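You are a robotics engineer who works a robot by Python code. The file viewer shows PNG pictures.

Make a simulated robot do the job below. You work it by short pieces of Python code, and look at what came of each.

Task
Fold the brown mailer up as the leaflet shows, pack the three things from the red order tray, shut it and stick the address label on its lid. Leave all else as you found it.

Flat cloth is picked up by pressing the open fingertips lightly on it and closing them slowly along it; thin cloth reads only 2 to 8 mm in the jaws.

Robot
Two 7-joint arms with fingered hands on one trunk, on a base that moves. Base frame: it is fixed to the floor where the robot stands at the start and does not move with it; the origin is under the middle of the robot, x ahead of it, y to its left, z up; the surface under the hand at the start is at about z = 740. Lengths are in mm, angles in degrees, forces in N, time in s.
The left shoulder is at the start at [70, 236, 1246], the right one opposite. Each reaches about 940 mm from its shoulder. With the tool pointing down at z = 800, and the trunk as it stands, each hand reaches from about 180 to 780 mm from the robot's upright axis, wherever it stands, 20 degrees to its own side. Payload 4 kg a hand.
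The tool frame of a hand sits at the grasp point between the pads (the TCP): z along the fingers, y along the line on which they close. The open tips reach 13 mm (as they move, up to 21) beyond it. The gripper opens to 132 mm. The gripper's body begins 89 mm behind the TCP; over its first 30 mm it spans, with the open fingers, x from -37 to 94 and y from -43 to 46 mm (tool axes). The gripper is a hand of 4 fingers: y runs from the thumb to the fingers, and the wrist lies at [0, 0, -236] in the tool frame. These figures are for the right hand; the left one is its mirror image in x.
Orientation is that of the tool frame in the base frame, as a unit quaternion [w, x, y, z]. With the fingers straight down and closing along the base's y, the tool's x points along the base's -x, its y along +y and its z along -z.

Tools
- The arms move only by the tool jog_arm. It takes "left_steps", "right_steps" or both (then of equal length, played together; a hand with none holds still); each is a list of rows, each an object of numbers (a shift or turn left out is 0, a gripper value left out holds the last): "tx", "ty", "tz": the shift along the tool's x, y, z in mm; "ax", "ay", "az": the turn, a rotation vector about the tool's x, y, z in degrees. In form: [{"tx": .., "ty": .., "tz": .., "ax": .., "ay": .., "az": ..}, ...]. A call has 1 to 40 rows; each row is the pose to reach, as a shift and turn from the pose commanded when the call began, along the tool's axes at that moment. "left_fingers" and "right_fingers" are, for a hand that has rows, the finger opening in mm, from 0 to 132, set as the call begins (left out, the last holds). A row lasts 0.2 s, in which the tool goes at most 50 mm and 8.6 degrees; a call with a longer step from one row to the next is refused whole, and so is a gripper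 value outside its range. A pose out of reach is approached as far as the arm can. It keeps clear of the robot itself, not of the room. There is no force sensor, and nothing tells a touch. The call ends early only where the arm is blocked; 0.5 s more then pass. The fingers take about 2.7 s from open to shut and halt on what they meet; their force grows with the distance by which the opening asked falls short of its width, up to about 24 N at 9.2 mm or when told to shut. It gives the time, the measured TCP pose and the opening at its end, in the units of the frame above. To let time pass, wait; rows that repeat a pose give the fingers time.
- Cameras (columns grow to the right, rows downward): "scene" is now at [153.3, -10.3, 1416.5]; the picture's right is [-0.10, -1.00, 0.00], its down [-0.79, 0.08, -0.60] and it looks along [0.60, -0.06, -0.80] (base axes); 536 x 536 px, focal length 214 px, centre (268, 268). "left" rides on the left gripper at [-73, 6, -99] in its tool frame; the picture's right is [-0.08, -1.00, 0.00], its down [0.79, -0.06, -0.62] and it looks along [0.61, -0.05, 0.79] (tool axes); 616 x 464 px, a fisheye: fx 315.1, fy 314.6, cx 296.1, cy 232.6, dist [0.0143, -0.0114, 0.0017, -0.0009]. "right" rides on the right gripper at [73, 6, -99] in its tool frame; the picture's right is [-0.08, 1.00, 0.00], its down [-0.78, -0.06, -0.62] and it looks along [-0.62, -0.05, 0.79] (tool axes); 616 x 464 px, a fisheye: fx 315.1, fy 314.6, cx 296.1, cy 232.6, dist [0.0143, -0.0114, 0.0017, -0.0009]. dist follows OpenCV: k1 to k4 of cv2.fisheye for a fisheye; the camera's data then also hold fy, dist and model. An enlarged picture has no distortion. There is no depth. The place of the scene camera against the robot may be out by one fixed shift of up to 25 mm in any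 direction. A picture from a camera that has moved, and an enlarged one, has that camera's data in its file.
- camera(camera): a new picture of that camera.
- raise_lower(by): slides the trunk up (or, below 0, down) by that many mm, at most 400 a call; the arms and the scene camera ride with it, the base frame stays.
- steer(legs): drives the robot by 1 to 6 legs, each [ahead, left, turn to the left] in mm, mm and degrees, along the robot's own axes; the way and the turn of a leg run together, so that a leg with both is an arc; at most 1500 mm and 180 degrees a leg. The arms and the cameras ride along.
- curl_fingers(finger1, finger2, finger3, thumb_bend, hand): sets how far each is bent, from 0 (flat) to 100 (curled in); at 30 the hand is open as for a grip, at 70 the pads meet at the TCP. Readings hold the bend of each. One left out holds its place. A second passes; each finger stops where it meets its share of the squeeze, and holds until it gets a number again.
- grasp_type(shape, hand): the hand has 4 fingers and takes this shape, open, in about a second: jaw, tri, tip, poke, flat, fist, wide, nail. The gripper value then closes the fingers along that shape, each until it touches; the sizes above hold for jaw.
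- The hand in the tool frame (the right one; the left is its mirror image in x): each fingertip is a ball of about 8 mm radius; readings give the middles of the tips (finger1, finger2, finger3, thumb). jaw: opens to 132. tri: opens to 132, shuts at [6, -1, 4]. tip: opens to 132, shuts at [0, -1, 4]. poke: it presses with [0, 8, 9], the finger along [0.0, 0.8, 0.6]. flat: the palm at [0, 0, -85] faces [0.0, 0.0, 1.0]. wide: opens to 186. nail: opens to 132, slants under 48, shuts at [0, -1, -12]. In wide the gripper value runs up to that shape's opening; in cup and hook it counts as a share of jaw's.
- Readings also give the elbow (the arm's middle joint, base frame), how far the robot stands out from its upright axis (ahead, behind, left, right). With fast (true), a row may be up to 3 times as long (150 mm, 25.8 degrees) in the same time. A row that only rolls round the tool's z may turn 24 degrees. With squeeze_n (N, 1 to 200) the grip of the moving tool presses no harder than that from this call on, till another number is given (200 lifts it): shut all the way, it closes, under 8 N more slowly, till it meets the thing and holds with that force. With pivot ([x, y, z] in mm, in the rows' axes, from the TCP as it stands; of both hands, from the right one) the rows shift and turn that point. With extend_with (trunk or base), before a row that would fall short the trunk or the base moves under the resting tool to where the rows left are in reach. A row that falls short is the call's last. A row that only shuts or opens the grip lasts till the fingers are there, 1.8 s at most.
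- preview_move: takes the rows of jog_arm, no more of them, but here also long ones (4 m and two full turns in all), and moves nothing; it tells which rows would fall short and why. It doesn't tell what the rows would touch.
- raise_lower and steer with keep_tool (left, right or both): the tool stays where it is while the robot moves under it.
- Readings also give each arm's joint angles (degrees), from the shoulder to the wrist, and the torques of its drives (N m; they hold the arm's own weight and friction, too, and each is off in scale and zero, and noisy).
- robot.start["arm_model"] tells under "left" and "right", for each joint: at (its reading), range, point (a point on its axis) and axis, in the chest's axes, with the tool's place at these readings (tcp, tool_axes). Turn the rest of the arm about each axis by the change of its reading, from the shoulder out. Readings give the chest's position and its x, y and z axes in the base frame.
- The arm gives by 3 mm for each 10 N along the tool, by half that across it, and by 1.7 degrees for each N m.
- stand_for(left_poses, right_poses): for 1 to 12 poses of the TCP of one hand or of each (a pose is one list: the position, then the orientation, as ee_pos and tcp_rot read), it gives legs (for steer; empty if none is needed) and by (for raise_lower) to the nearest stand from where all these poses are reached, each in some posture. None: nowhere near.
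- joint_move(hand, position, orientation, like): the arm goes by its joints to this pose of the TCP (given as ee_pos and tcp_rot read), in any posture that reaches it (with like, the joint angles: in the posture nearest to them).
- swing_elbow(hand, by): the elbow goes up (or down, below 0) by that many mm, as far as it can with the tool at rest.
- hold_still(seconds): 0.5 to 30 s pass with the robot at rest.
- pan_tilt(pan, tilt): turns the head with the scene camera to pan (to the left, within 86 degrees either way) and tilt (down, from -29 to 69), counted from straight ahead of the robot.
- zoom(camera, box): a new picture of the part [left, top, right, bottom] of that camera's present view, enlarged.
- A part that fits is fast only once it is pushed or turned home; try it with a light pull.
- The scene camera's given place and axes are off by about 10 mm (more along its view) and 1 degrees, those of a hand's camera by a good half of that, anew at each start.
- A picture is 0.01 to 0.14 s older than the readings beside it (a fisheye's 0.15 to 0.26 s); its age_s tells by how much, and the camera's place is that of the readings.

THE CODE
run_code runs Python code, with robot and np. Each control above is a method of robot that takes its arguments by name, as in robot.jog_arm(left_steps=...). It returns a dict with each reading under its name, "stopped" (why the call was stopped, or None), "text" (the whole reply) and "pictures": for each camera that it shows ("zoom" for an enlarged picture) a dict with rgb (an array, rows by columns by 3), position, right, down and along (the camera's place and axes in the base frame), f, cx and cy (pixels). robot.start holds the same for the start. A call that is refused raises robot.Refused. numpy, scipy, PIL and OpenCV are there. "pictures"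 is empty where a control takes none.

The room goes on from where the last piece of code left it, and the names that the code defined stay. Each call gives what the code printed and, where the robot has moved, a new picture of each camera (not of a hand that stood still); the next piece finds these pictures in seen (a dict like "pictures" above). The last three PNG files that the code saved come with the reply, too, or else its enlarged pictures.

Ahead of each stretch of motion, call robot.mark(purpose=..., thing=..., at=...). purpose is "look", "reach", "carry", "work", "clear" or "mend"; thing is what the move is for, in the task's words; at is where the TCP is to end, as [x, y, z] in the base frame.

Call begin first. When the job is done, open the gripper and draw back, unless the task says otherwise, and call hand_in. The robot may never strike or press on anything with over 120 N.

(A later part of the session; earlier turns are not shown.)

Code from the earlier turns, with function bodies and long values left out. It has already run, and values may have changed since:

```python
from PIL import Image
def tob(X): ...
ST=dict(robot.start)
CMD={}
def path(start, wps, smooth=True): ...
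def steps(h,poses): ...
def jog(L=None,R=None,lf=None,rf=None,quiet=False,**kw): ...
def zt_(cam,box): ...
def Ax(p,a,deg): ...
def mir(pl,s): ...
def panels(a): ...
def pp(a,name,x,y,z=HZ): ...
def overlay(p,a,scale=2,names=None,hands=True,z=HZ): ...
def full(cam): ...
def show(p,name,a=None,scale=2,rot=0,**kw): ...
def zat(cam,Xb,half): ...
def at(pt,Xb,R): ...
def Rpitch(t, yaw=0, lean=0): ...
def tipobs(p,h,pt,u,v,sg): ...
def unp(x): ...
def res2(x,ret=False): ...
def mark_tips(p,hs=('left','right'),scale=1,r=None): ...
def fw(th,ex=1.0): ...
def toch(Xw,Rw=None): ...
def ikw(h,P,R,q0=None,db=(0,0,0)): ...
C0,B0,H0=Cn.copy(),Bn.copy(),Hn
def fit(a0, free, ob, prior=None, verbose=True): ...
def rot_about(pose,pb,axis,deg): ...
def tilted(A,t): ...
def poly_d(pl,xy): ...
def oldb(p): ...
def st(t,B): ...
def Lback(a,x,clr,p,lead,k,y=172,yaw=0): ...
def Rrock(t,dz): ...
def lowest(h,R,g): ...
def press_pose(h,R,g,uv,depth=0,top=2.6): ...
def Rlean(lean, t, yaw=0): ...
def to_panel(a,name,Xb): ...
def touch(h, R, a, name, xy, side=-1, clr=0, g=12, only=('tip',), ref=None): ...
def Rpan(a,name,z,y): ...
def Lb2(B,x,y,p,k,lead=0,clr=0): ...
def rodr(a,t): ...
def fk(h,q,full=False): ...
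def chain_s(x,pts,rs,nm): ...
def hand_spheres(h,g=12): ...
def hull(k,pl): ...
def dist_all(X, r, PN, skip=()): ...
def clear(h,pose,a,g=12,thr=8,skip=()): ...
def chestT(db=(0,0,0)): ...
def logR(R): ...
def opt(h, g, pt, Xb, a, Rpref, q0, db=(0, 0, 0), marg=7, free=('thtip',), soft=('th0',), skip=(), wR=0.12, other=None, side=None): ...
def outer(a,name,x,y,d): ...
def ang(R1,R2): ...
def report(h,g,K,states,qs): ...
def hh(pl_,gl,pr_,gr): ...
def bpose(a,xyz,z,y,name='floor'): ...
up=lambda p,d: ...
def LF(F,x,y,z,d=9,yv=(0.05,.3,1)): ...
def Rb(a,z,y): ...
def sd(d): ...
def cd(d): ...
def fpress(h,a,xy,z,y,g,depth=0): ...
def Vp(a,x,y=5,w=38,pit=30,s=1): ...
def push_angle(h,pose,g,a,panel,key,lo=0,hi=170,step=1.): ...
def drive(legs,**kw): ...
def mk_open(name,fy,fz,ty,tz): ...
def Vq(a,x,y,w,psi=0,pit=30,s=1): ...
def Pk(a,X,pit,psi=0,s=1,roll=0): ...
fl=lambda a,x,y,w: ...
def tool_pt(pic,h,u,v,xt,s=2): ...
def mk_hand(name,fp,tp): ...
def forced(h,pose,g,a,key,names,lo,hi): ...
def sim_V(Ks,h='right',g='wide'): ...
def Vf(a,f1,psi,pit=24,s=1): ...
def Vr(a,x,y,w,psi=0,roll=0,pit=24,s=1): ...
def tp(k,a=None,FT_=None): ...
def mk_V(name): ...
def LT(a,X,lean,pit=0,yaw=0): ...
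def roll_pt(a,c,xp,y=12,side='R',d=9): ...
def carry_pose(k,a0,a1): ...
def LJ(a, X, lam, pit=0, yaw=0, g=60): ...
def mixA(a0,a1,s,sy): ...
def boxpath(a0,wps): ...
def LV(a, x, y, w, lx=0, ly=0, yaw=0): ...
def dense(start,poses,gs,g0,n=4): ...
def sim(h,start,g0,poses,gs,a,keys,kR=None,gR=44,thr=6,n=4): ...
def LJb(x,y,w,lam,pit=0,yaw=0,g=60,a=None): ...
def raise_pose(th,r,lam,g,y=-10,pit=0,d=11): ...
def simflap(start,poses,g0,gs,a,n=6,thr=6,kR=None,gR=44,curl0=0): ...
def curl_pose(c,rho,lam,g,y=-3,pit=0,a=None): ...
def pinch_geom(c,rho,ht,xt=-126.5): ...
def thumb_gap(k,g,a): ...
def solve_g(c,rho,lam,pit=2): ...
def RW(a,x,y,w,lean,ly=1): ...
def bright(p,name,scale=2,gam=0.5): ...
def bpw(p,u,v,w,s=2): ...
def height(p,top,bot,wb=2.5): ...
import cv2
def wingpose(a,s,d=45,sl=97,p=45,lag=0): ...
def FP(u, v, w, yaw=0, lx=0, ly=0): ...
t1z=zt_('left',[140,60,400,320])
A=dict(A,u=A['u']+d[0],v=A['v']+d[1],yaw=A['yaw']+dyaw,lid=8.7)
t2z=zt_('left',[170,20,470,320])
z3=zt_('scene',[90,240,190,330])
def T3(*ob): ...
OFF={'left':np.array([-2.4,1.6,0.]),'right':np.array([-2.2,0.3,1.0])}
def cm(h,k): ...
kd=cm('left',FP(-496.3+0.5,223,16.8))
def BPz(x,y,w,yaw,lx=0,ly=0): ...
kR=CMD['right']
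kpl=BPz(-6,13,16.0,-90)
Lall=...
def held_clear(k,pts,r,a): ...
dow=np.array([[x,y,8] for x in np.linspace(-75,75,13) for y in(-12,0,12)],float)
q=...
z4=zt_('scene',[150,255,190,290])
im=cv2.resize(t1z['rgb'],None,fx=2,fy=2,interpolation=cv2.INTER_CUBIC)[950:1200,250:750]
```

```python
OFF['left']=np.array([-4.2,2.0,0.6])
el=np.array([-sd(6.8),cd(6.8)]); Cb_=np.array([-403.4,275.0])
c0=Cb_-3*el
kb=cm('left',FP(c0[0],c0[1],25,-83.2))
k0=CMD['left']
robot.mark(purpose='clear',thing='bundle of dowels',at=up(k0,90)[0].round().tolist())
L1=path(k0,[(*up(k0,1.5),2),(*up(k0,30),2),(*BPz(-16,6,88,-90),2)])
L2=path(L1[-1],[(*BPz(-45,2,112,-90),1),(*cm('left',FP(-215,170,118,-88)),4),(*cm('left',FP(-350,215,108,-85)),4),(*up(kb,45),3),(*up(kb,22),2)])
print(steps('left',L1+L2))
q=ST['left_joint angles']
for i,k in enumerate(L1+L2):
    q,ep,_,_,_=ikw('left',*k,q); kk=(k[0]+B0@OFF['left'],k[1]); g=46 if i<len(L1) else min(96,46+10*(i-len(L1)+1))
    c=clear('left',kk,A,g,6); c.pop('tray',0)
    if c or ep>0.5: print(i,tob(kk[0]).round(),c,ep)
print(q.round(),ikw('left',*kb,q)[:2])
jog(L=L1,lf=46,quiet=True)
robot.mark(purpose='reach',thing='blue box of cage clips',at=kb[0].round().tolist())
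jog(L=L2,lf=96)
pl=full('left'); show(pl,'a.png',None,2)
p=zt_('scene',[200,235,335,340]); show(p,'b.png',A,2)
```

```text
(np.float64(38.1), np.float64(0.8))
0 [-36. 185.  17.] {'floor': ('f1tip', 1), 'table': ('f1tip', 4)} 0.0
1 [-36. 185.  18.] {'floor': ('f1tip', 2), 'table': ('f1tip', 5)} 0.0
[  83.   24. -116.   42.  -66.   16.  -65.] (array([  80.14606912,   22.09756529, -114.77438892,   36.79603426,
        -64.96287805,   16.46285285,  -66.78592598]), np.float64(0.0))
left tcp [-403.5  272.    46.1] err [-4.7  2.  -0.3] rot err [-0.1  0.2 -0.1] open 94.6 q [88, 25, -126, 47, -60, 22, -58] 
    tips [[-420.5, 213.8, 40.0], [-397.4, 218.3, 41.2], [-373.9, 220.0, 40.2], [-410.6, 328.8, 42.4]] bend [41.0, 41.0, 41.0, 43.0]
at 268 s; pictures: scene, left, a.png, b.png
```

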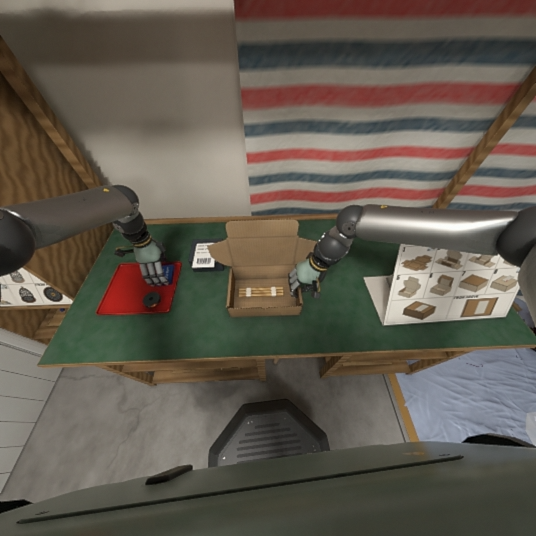

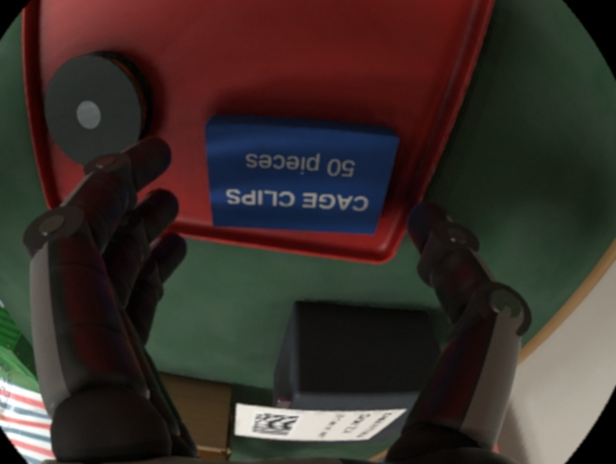

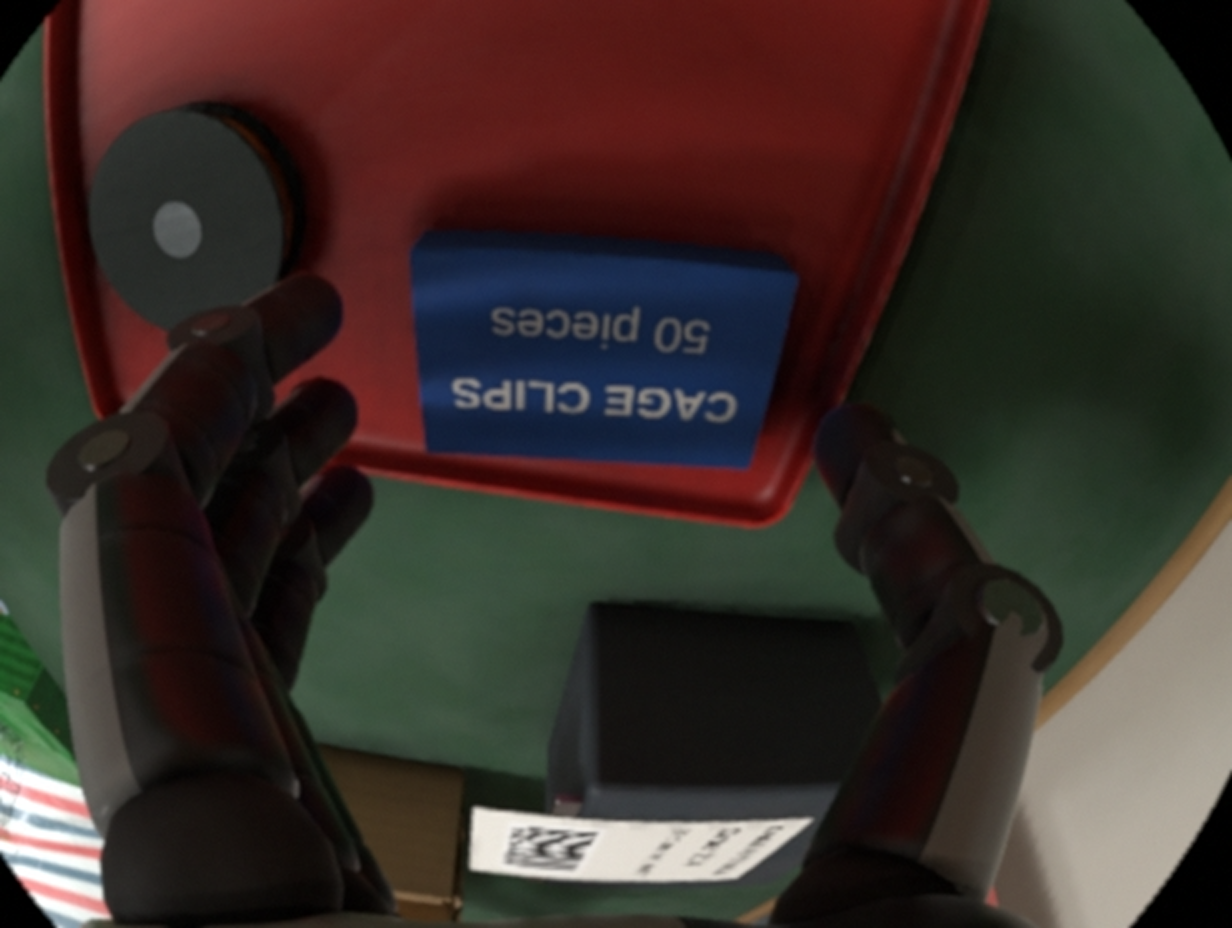

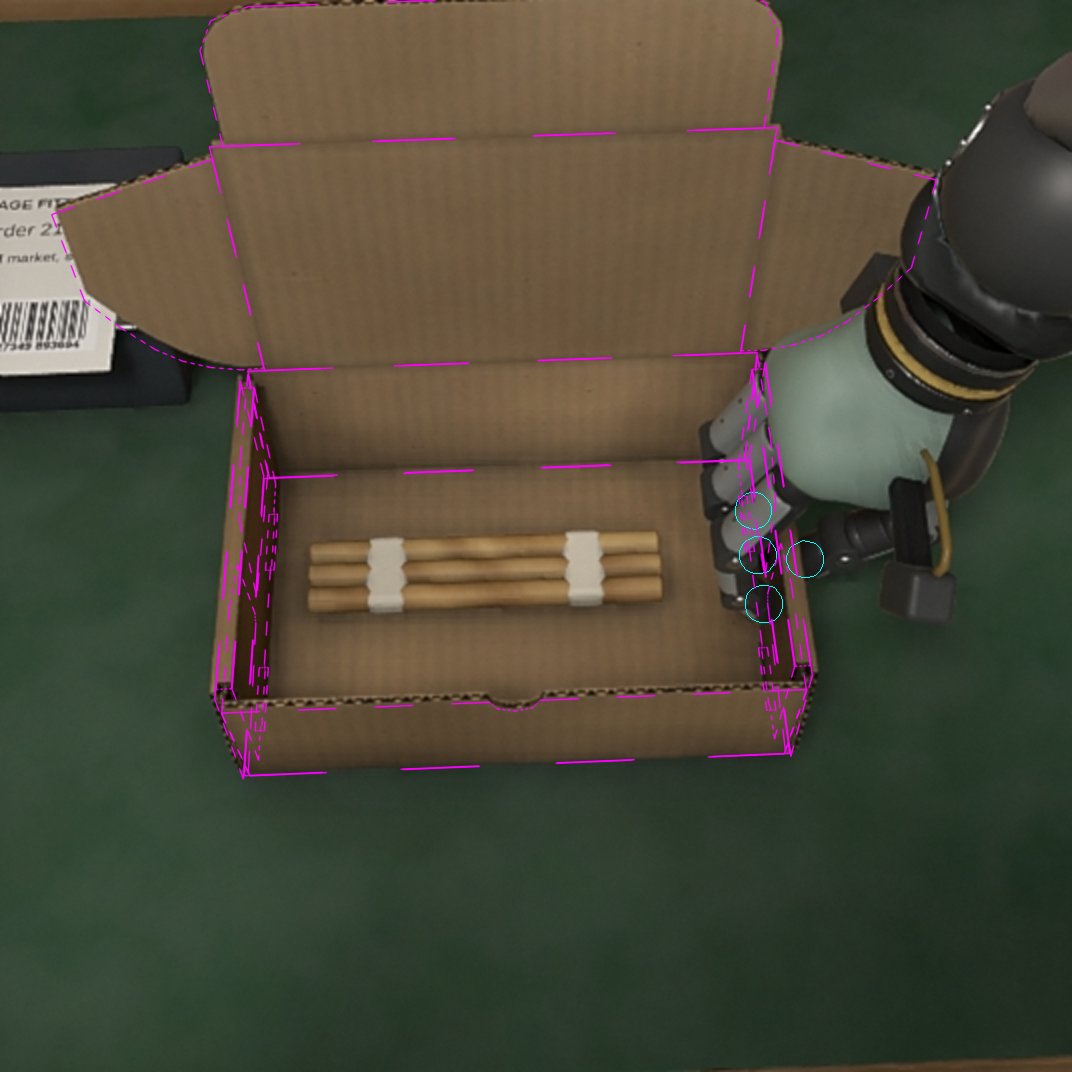

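```python
print([bpw(pl,*c,18.3).round(1).tolist() for c in [(413,250),(798,273),(750,467),(427,452)]])
print('rim outer',[bpw(pl,*c,12).round(1).tolist() for c in [(915,240),(850,395)]])
lab1=zt_('left',[215,350,425,464]); show(lab1,'a.png',None,2)
print('dowels in box',[to_panel(A,'floor',bpw(p,*c,9.5)).round(1).tolist() for c in [(310,545),(658,532),(662,598),(309,612)]])
```

```text
[[-427.3, 230.6, 18.3], [-437.7, 313.4, 18.3], [-384.0, 319.8, 18.3], [-373.5, 236.3, 18.3]]
rim outer [[-451.9, 342.0, 12.0], [-407.5, 342.0, 12.0]]
dowels in box [[-92.1, 32.6, 9.2], [68.9, 32.4, 9.2], [67.9, -2.4, 9.2], [-91.2, -2.5, 9.2]]
at 268 s; pictures: a.png
```

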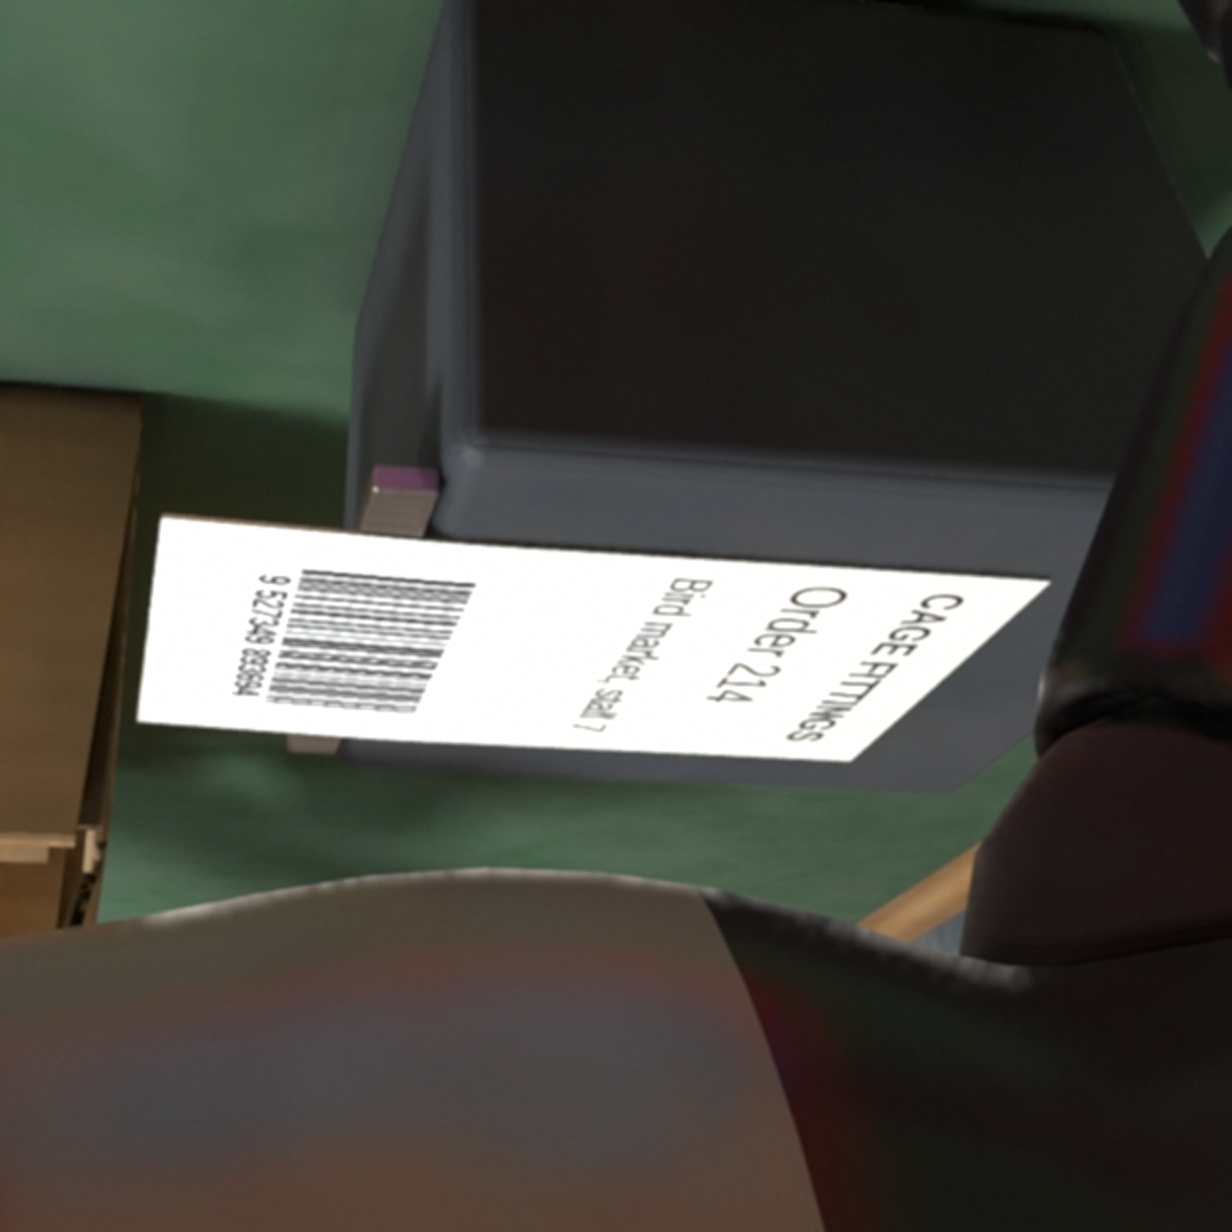

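```python
kb2=cm('left',FP(c0[0]-1.6,c0[1]-1.3,20.3,-83.2))
L1=path(CMD['left'],[(*up(kb2,12),2),(*kb2,2)])
jog(L=L1)
jog(L=[kb2],lf=0,squeeze_n=15)
pl=full('left'); show(pl,'a.png',None,2)
```

```text
left tcp [-403.6  272.2   20.1] err [-3.2  3.4  0.4] rot err [-0.1  0.1 -0.1] open 94.6 q [84, 23, -126, 43, -58, 23, -58] 
    tips [[-420.6, 214.0, 13.9], [-397.6, 218.5, 15.2], [-374.0, 220.2, 14.2], [-410.7, 328.9, 16.4]] bend [41.0, 41.0, 41.0, 43.0]
left tcp [-404.   272.3   20.5] err [-3.6  3.6  0.8] rot err [ 0.1  0.1 -0.1] open 83.1 q [84, 23, -126, 43, -58, 23, -58] 
    tips [[-421.2, 221.1, 16.2], [-397.8, 222.2, 15.1], [-375.3, 227.4, 14.6], [-410.3, 325.9, 16.6]] bend [45.0, 45.0, 46.0, 45.0]
at 270 s; pictures: scene, left, a.png
```

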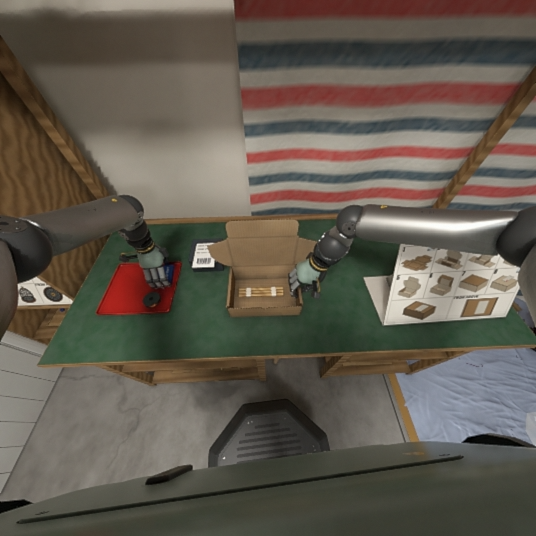

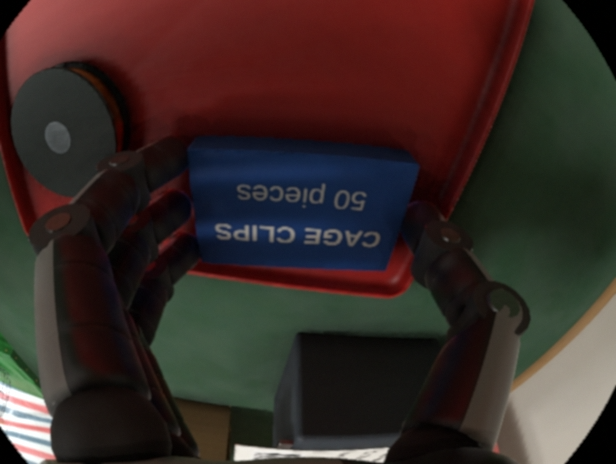

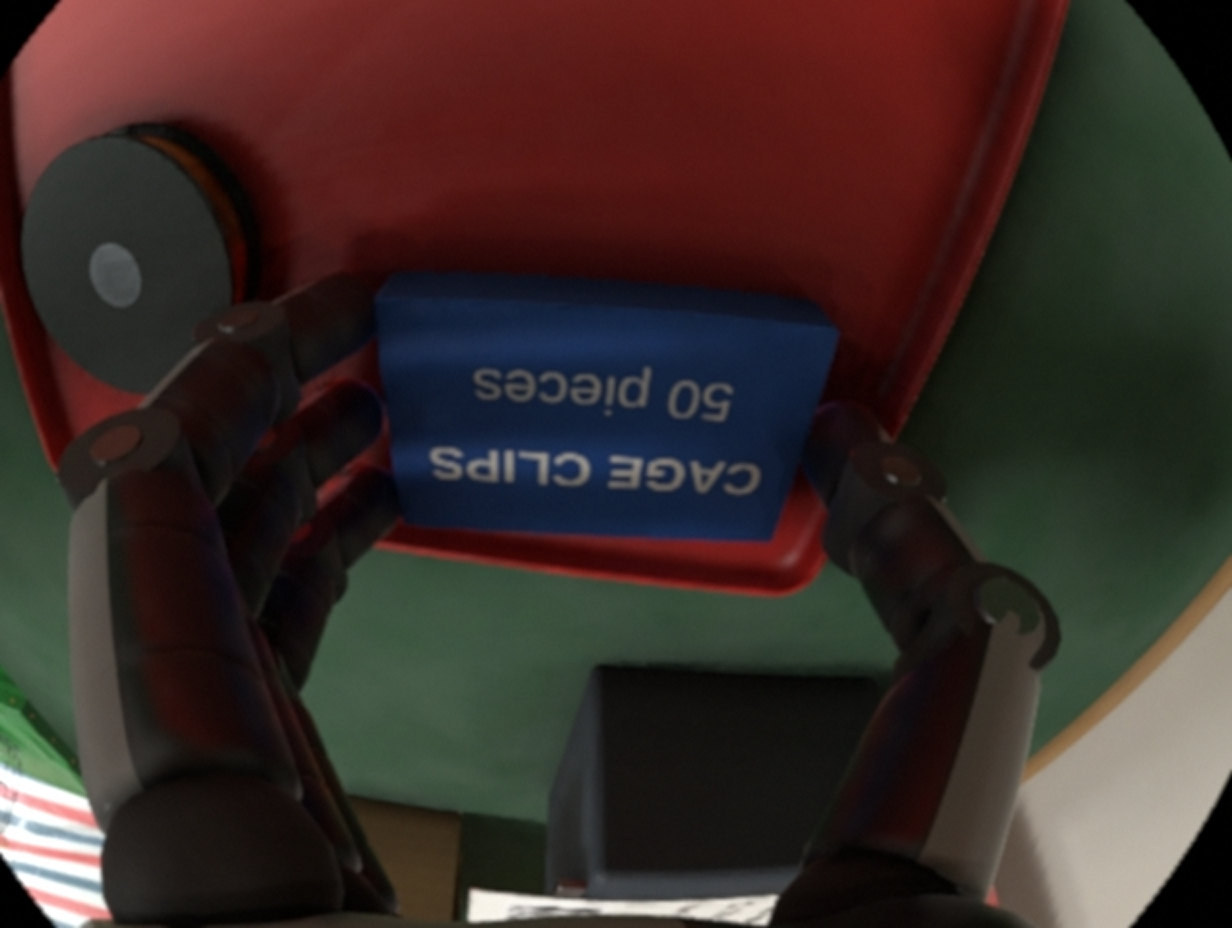

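```python
OFF['left']=np.array([-4.0,2.6,0.5])
kpl=BPz(-22,-33,18.6,0)
Lall=path(kb2,[(*up(kb2,30),2),(*cm('left',FP(-385,225,108,-62)),3),(*cm('left',FP(-250,150,118,-22)),5),(*BPz(-60,-33,114,-2),5),(*BPz(-25,-33,85,0),2),(*BPz(-22,-33,32,0),2),(*kpl,2)])
print(steps('left',Lall))
blue=np.array([[x,y,9] for x in(-21,0,21) for y in np.linspace(-36,36,5)],float)
q=ST['left_joint angles']; ok=True
for i,k in enumerate(Lall):
    q,ep,_,_,_=ikw('left',*k,q); kk=(k[0]+B0@OFF['left'],k[1]); c=clear('left',kk,A,90,8); c.pop('tray',0); hc=held_clear(k,blue,7,A); hc.pop('tray',0)
    print(i,tob(kk[0]).round(),c,hc,hh(k,90,kR,8)[2],ep)
```

```text
(np.float64(35.9), np.float64(8.0))
0 [-404.  271.   34.] {} {'Rhand': 429} 399 0.0
1 [-404.  271.   50.] {} {'Rhand': 427} 400 0.0
2 [-402.  262.   72.] {} {'Rhand': 419} 402 0.0
3 [-396.  242.   95.] {} {'Rhand': 406} 392 0.0
4 [-385.  225.  108.] {} {'Rhand': 391} 376 0.0
5 [-367.  211.  112.] {} {'Rhand': 370} 354 0.0
6 [-342.  195.  114.] {} {'Rhand': 343} 326 0.0
7 [-312.  179.  116.] {} {'Rhand': 312} 293 0.0
8 [-280.  163.  118.] {} {'Rhand': 280} 260 0.0
9 [-250.  150.  118.] {} {'Rhand': 250} 230 0.0
10 [-218.  142.  118.] {} {'Rhand': 219} 198 0.0
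11 [-183.  138.  117.] {} {'Rhand': 184} 163 0.0
12 [-147.  137.  117.] {} {'Rhand': 149} 129 0.0
13 [-114.  138.  116.] {} {'Rhand': 117} 97 0.0
14 [-88. 138. 114.] {} {'Rhand': 92} 72 0.0
15 [-66. 138. 104.] {} {'Rhand': 71} 49 0.0
16 [-53. 138.  85.] {} {'Rhand': 60} 36 0.0
17 [-51. 138.  57.] {} {'Rhand': 63} 36 0.0
18 [-50. 138.  32.] {} {'Rhand': 73} 38 0.0
19 [-50. 138.  23.] {'floor': ('f1tip', 7)} {'floor': 4, 'table': 7, 'Rhand': 77} 39 0.0
20 [-50. 138.  19.] {'floor': ('f1tip', 3), 'table': ('f1tip', 6)} {'floor': 0, 'table': 3, 'Rhand': 79} 40 0.0
at 270 s; pictures: none, as the robot has not moved
```

```python
robot.mark(purpose='carry',thing='blue box of cage clips',at=kpl[0].round().tolist())
jog(L=Lall[:2])
if ST['left_gripper_width']>76:
    jog(L=Lall[2:])
    p=zt_('scene',[200,235,335,340]); show(p,'a.png',A,2)
    z3=zt_('scene',[90,240,190,330]); show(z3,'b.png',None,2)
```

```text
left tcp [-403.9  272.1   50.4] err [-3.5  3.3  0.7] rot err [ 0.   0.2 -0.1] open 78.9 q [88, 25, -125, 48, -61, 22, -58] 
    tips [[-420.7, 222.6, 44.7], [-398.5, 225.3, 44.8], [-375.2, 227.1, 44.5], [-409.9, 322.4, 46.4]] bend [46.0, 46.0, 47.0, 46.0]
left tcp [-48.  137.7  20.2] err [-2.3  1.8  1.8] rot err [ 0.3  0.2 -0.3] open 78.4 q [84, 4, -115, 79, -64, -1, 72] 
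    tips [[-0.9, 115.1, 14.2], [-0.9, 137.4, 14.4], [0.0, 160.8, 14.4], [-98.7, 137.7, 16.4]] bend [46.0, 46.0, 47.0, 46.0]
at 276 s; pictures: scene, left, a.png, b.png
```

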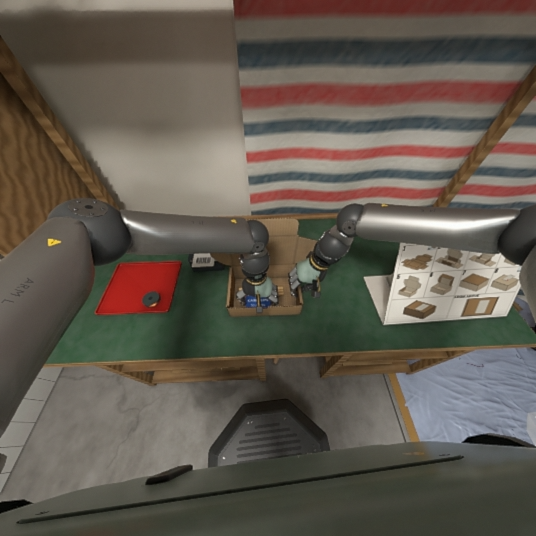

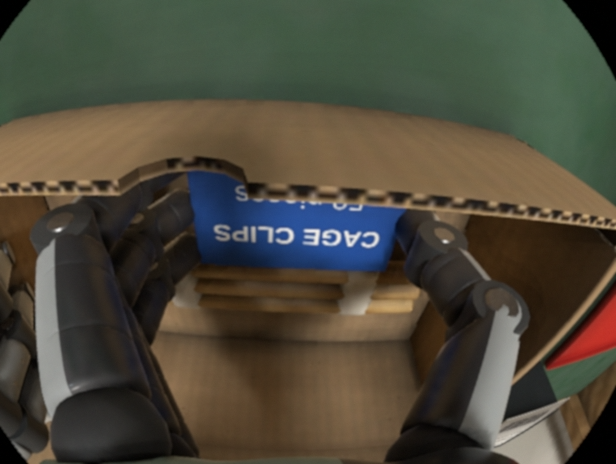

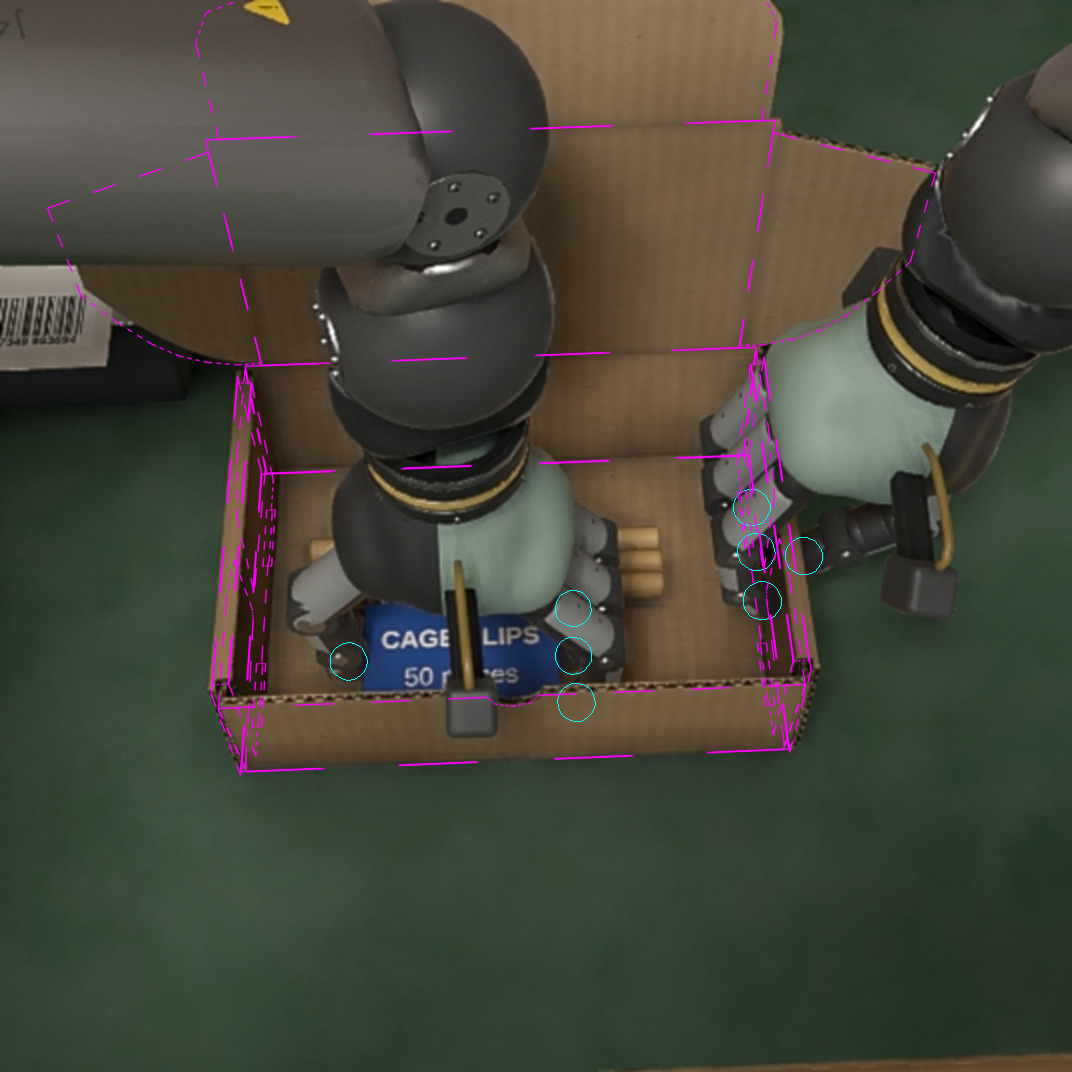

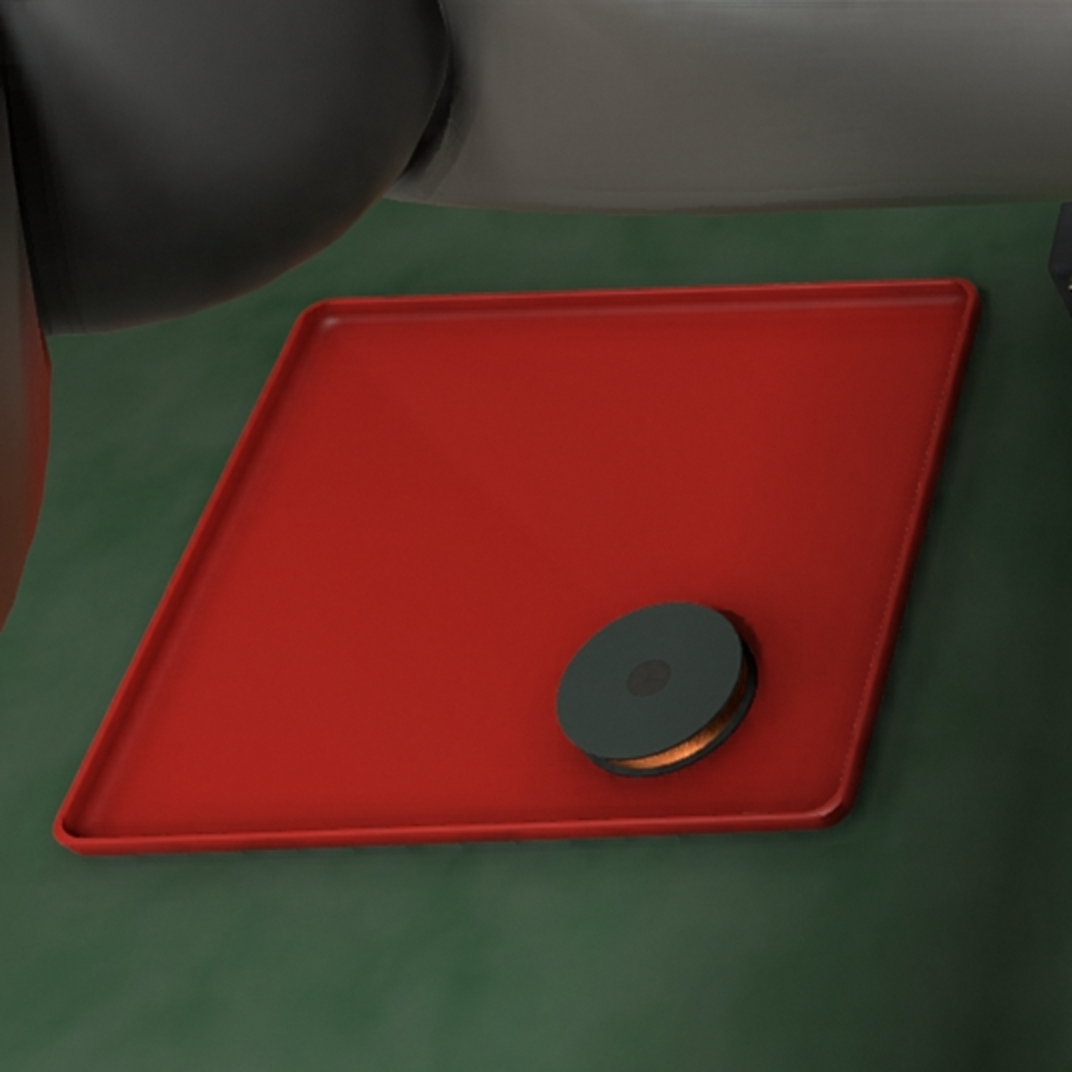

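```python
OFF['left']=np.array([-3.6,2.3,0.7])
k0=CMD['left']
ks=cm('left',FP(-426.0,170,19.2,0))
L1=path(k0,[(*up(k0,1.5),2),(*up(k0,34),2),(*BPz(-26,-33,92,0),2)])
L2=path(L1[-1],[(*BPz(-55,-33,112,0),1),(*cm('left',FP(-235,148,116,0)),4),(*cm('left',FP(-390,166,90,0)),4),(*up(ks,28),2),(*ks,2)])
print(steps('left',L1+L2)); ok=steps('left',L1+L2)[0]<50
for i,k in enumerate(L1+L2):
    kk=(k[0]+B0@OFF['left'],k[1]); c=clear('left',kk,A,92,5); c.pop('tray',0); c.pop('table',0); c.pop('floor',0)
    if c: print(i,c); ok=False
if ok:
    robot.mark(purpose='clear',thing='blue box of cage clips',at=L1[-1][0].round().tolist())
    jog(L=L1,lf=93,quiet=True)
    robot.mark(purpose='reach',thing='spool of wire',at=ks[0].round().tolist())
    jog(L=L2,lf=76)
    pl=full('left'); show(pl,'a.png',None,2)
    p=zt_('scene',[200,235,335,340]); show(p,'b.png',A,2)
```

```text
(np.float64(44.2), np.float64(0.0))
left tcp [-427.7  171.3   21.3] err [-5.3  3.6  2.8] rot err [ 0.3  0.2 -0.2] open 76.7 q [88, 44, -121, 77, -57, 5, 31] 
    tips [[-381.9, 148.6, 14.8], [-381.6, 171.4, 17.0], [-381.2, 194.5, 15.3], [-474.7, 170.6, 17.1]] bend [47.0, 47.0, 47.0, 47.0]
at 282 s; pictures: scene, left, a.png, b.png
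```

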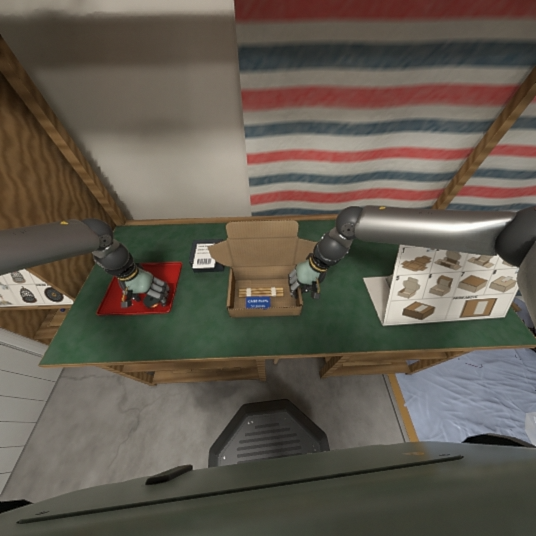

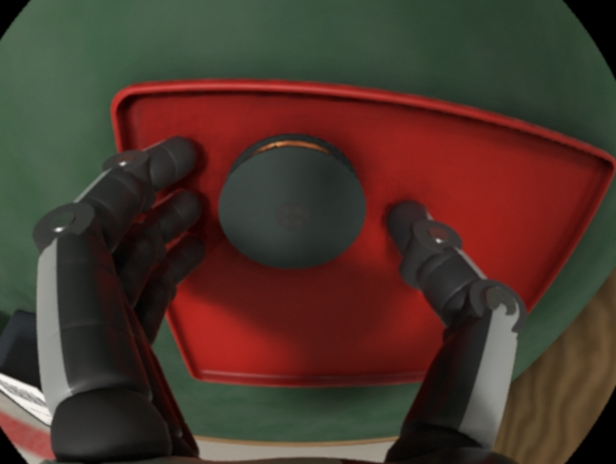

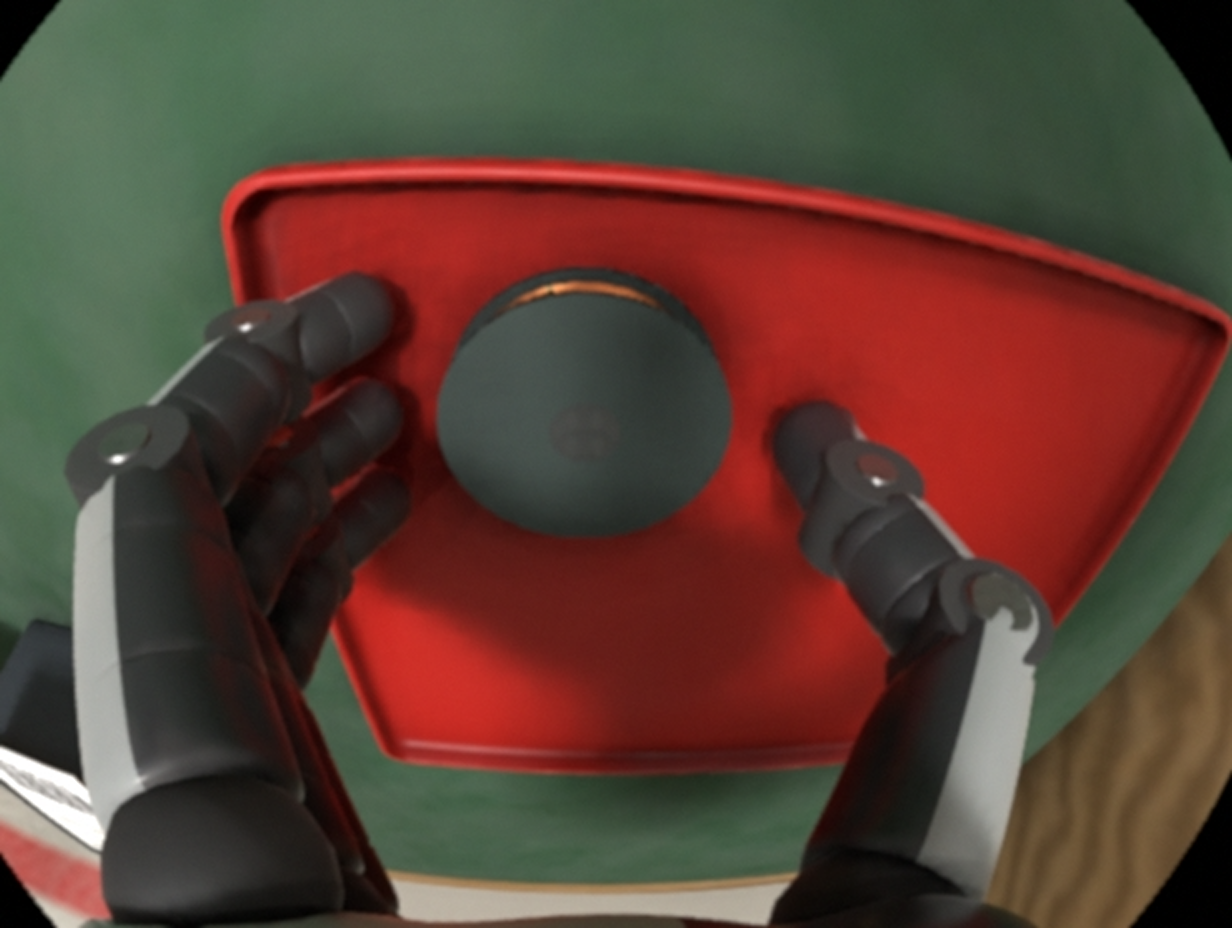

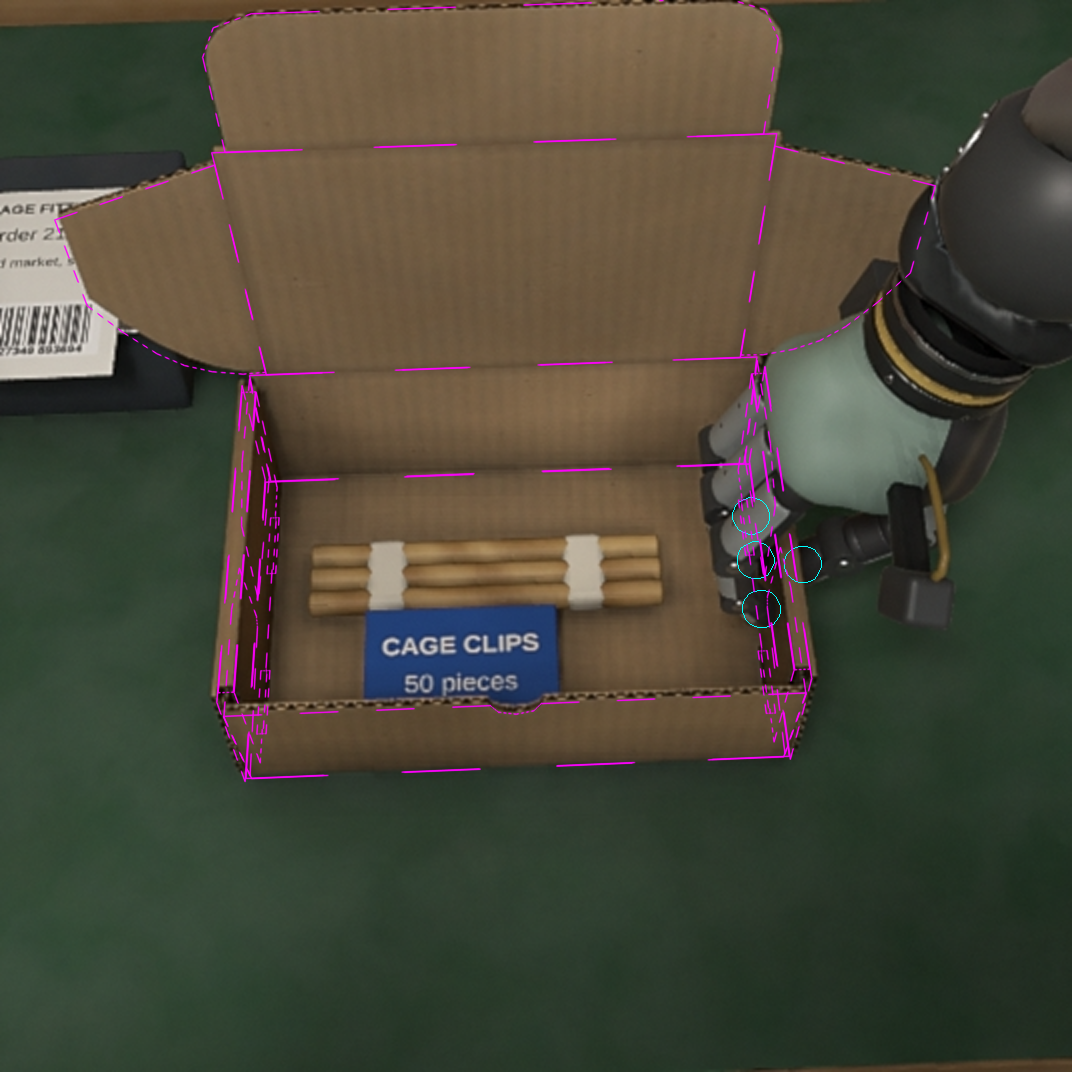

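```python
ks2=up(ks,-1.5)
jog(L=[ks2],quiet=True)
jog(L=[ks2],lf=0,squeeze_n=15)
kpl=BPz(-21,-21,30.0,0)
Lall=path(ks2,[(*up(ks2,30),2),(*cm('left',FP(-385,165,105,0)),2),(*cm('left',FP(-235,152,118,0)),4),(*BPz(-58,-21,114,0),4),(*BPz(-24,-21,88,0),2),(*BPz(-21,-21,42,0),2),(*kpl,2)])
print(steps('left',Lall))
sp=np.array([[23*cd(t),23*sd(t),7] for t in range(0,360,30)],float); ok=steps('left',Lall)[0]<50
for i,k in enumerate(Lall):
    kk=(k[0]+B0@OFF['left'],k[1]); c=clear('left',kk,A,66,6); c.pop('tray',0); hc=held_clear(k,sp,7,A); hc.pop('tray',0); rh=hc.pop('Rhand')
    if c or hc or rh<10: print(i,c,hc,rh); ok=False
if ok:
    robot.mark(purpose='carry',thing='spool of wire',at=kpl[0].round().tolist())
    jog(L=Lall[:2])
    pl=full('left'); show(pl,'b.png',None,2)
    if ST['left_gripper_width']>45:
        jog(L=Lall[2:])
        p=zt_('scene',[200,235,335,340]); show(p,'a.png',A,2)
```

```text
left tcp [-426.7  171.5   18.3] err [-4.3  3.8  1.3] rot err [ 0.3  0.2 -0.2] open 50.6 q [88, 44, -121, 77, -57, 5, 31] 
    tips [[-401.2, 148.6, 11.4], [-391.6, 171.4, 12.7], [-400.5, 194.3, 13.3], [-465.7, 172.6, 15.1]] bend [59.0, 54.0, 59.0, 52.0]
(np.float64(42.0), np.float64(0.0))
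left tcp [-427.2  170.6   47.9] err [-4.8  2.9  0.9] rot err [ 0.3  0.2 -0.2] open 46.2 q [92, 45, -122, 80, -59, 6, 32] 
    tips [[-402.2, 147.7, 42.4], [-394.4, 170.8, 42.3], [-403.1, 193.8, 42.8], [-463.6, 171.3, 45.5]] bend [60.0, 55.0, 61.0, 53.0]
left tcp [-49.3 150.3  33. ] err [-4.1  2.1  3.4] rot err [-0.  -0.2 -0.2] open 46.1 q [85, 4, -114, 77, -65, 1, 70] 
    tips [[-24.8, 127.9, 27.7], [-17.7, 150.6, 27.7], [-26.0, 173.2, 27.9], [-87.8, 150.6, 30.2]] bend [60.0, 55.0, 61.0, 53.0]
at 289 s; pictures: scene, left, b.png, a.png
```

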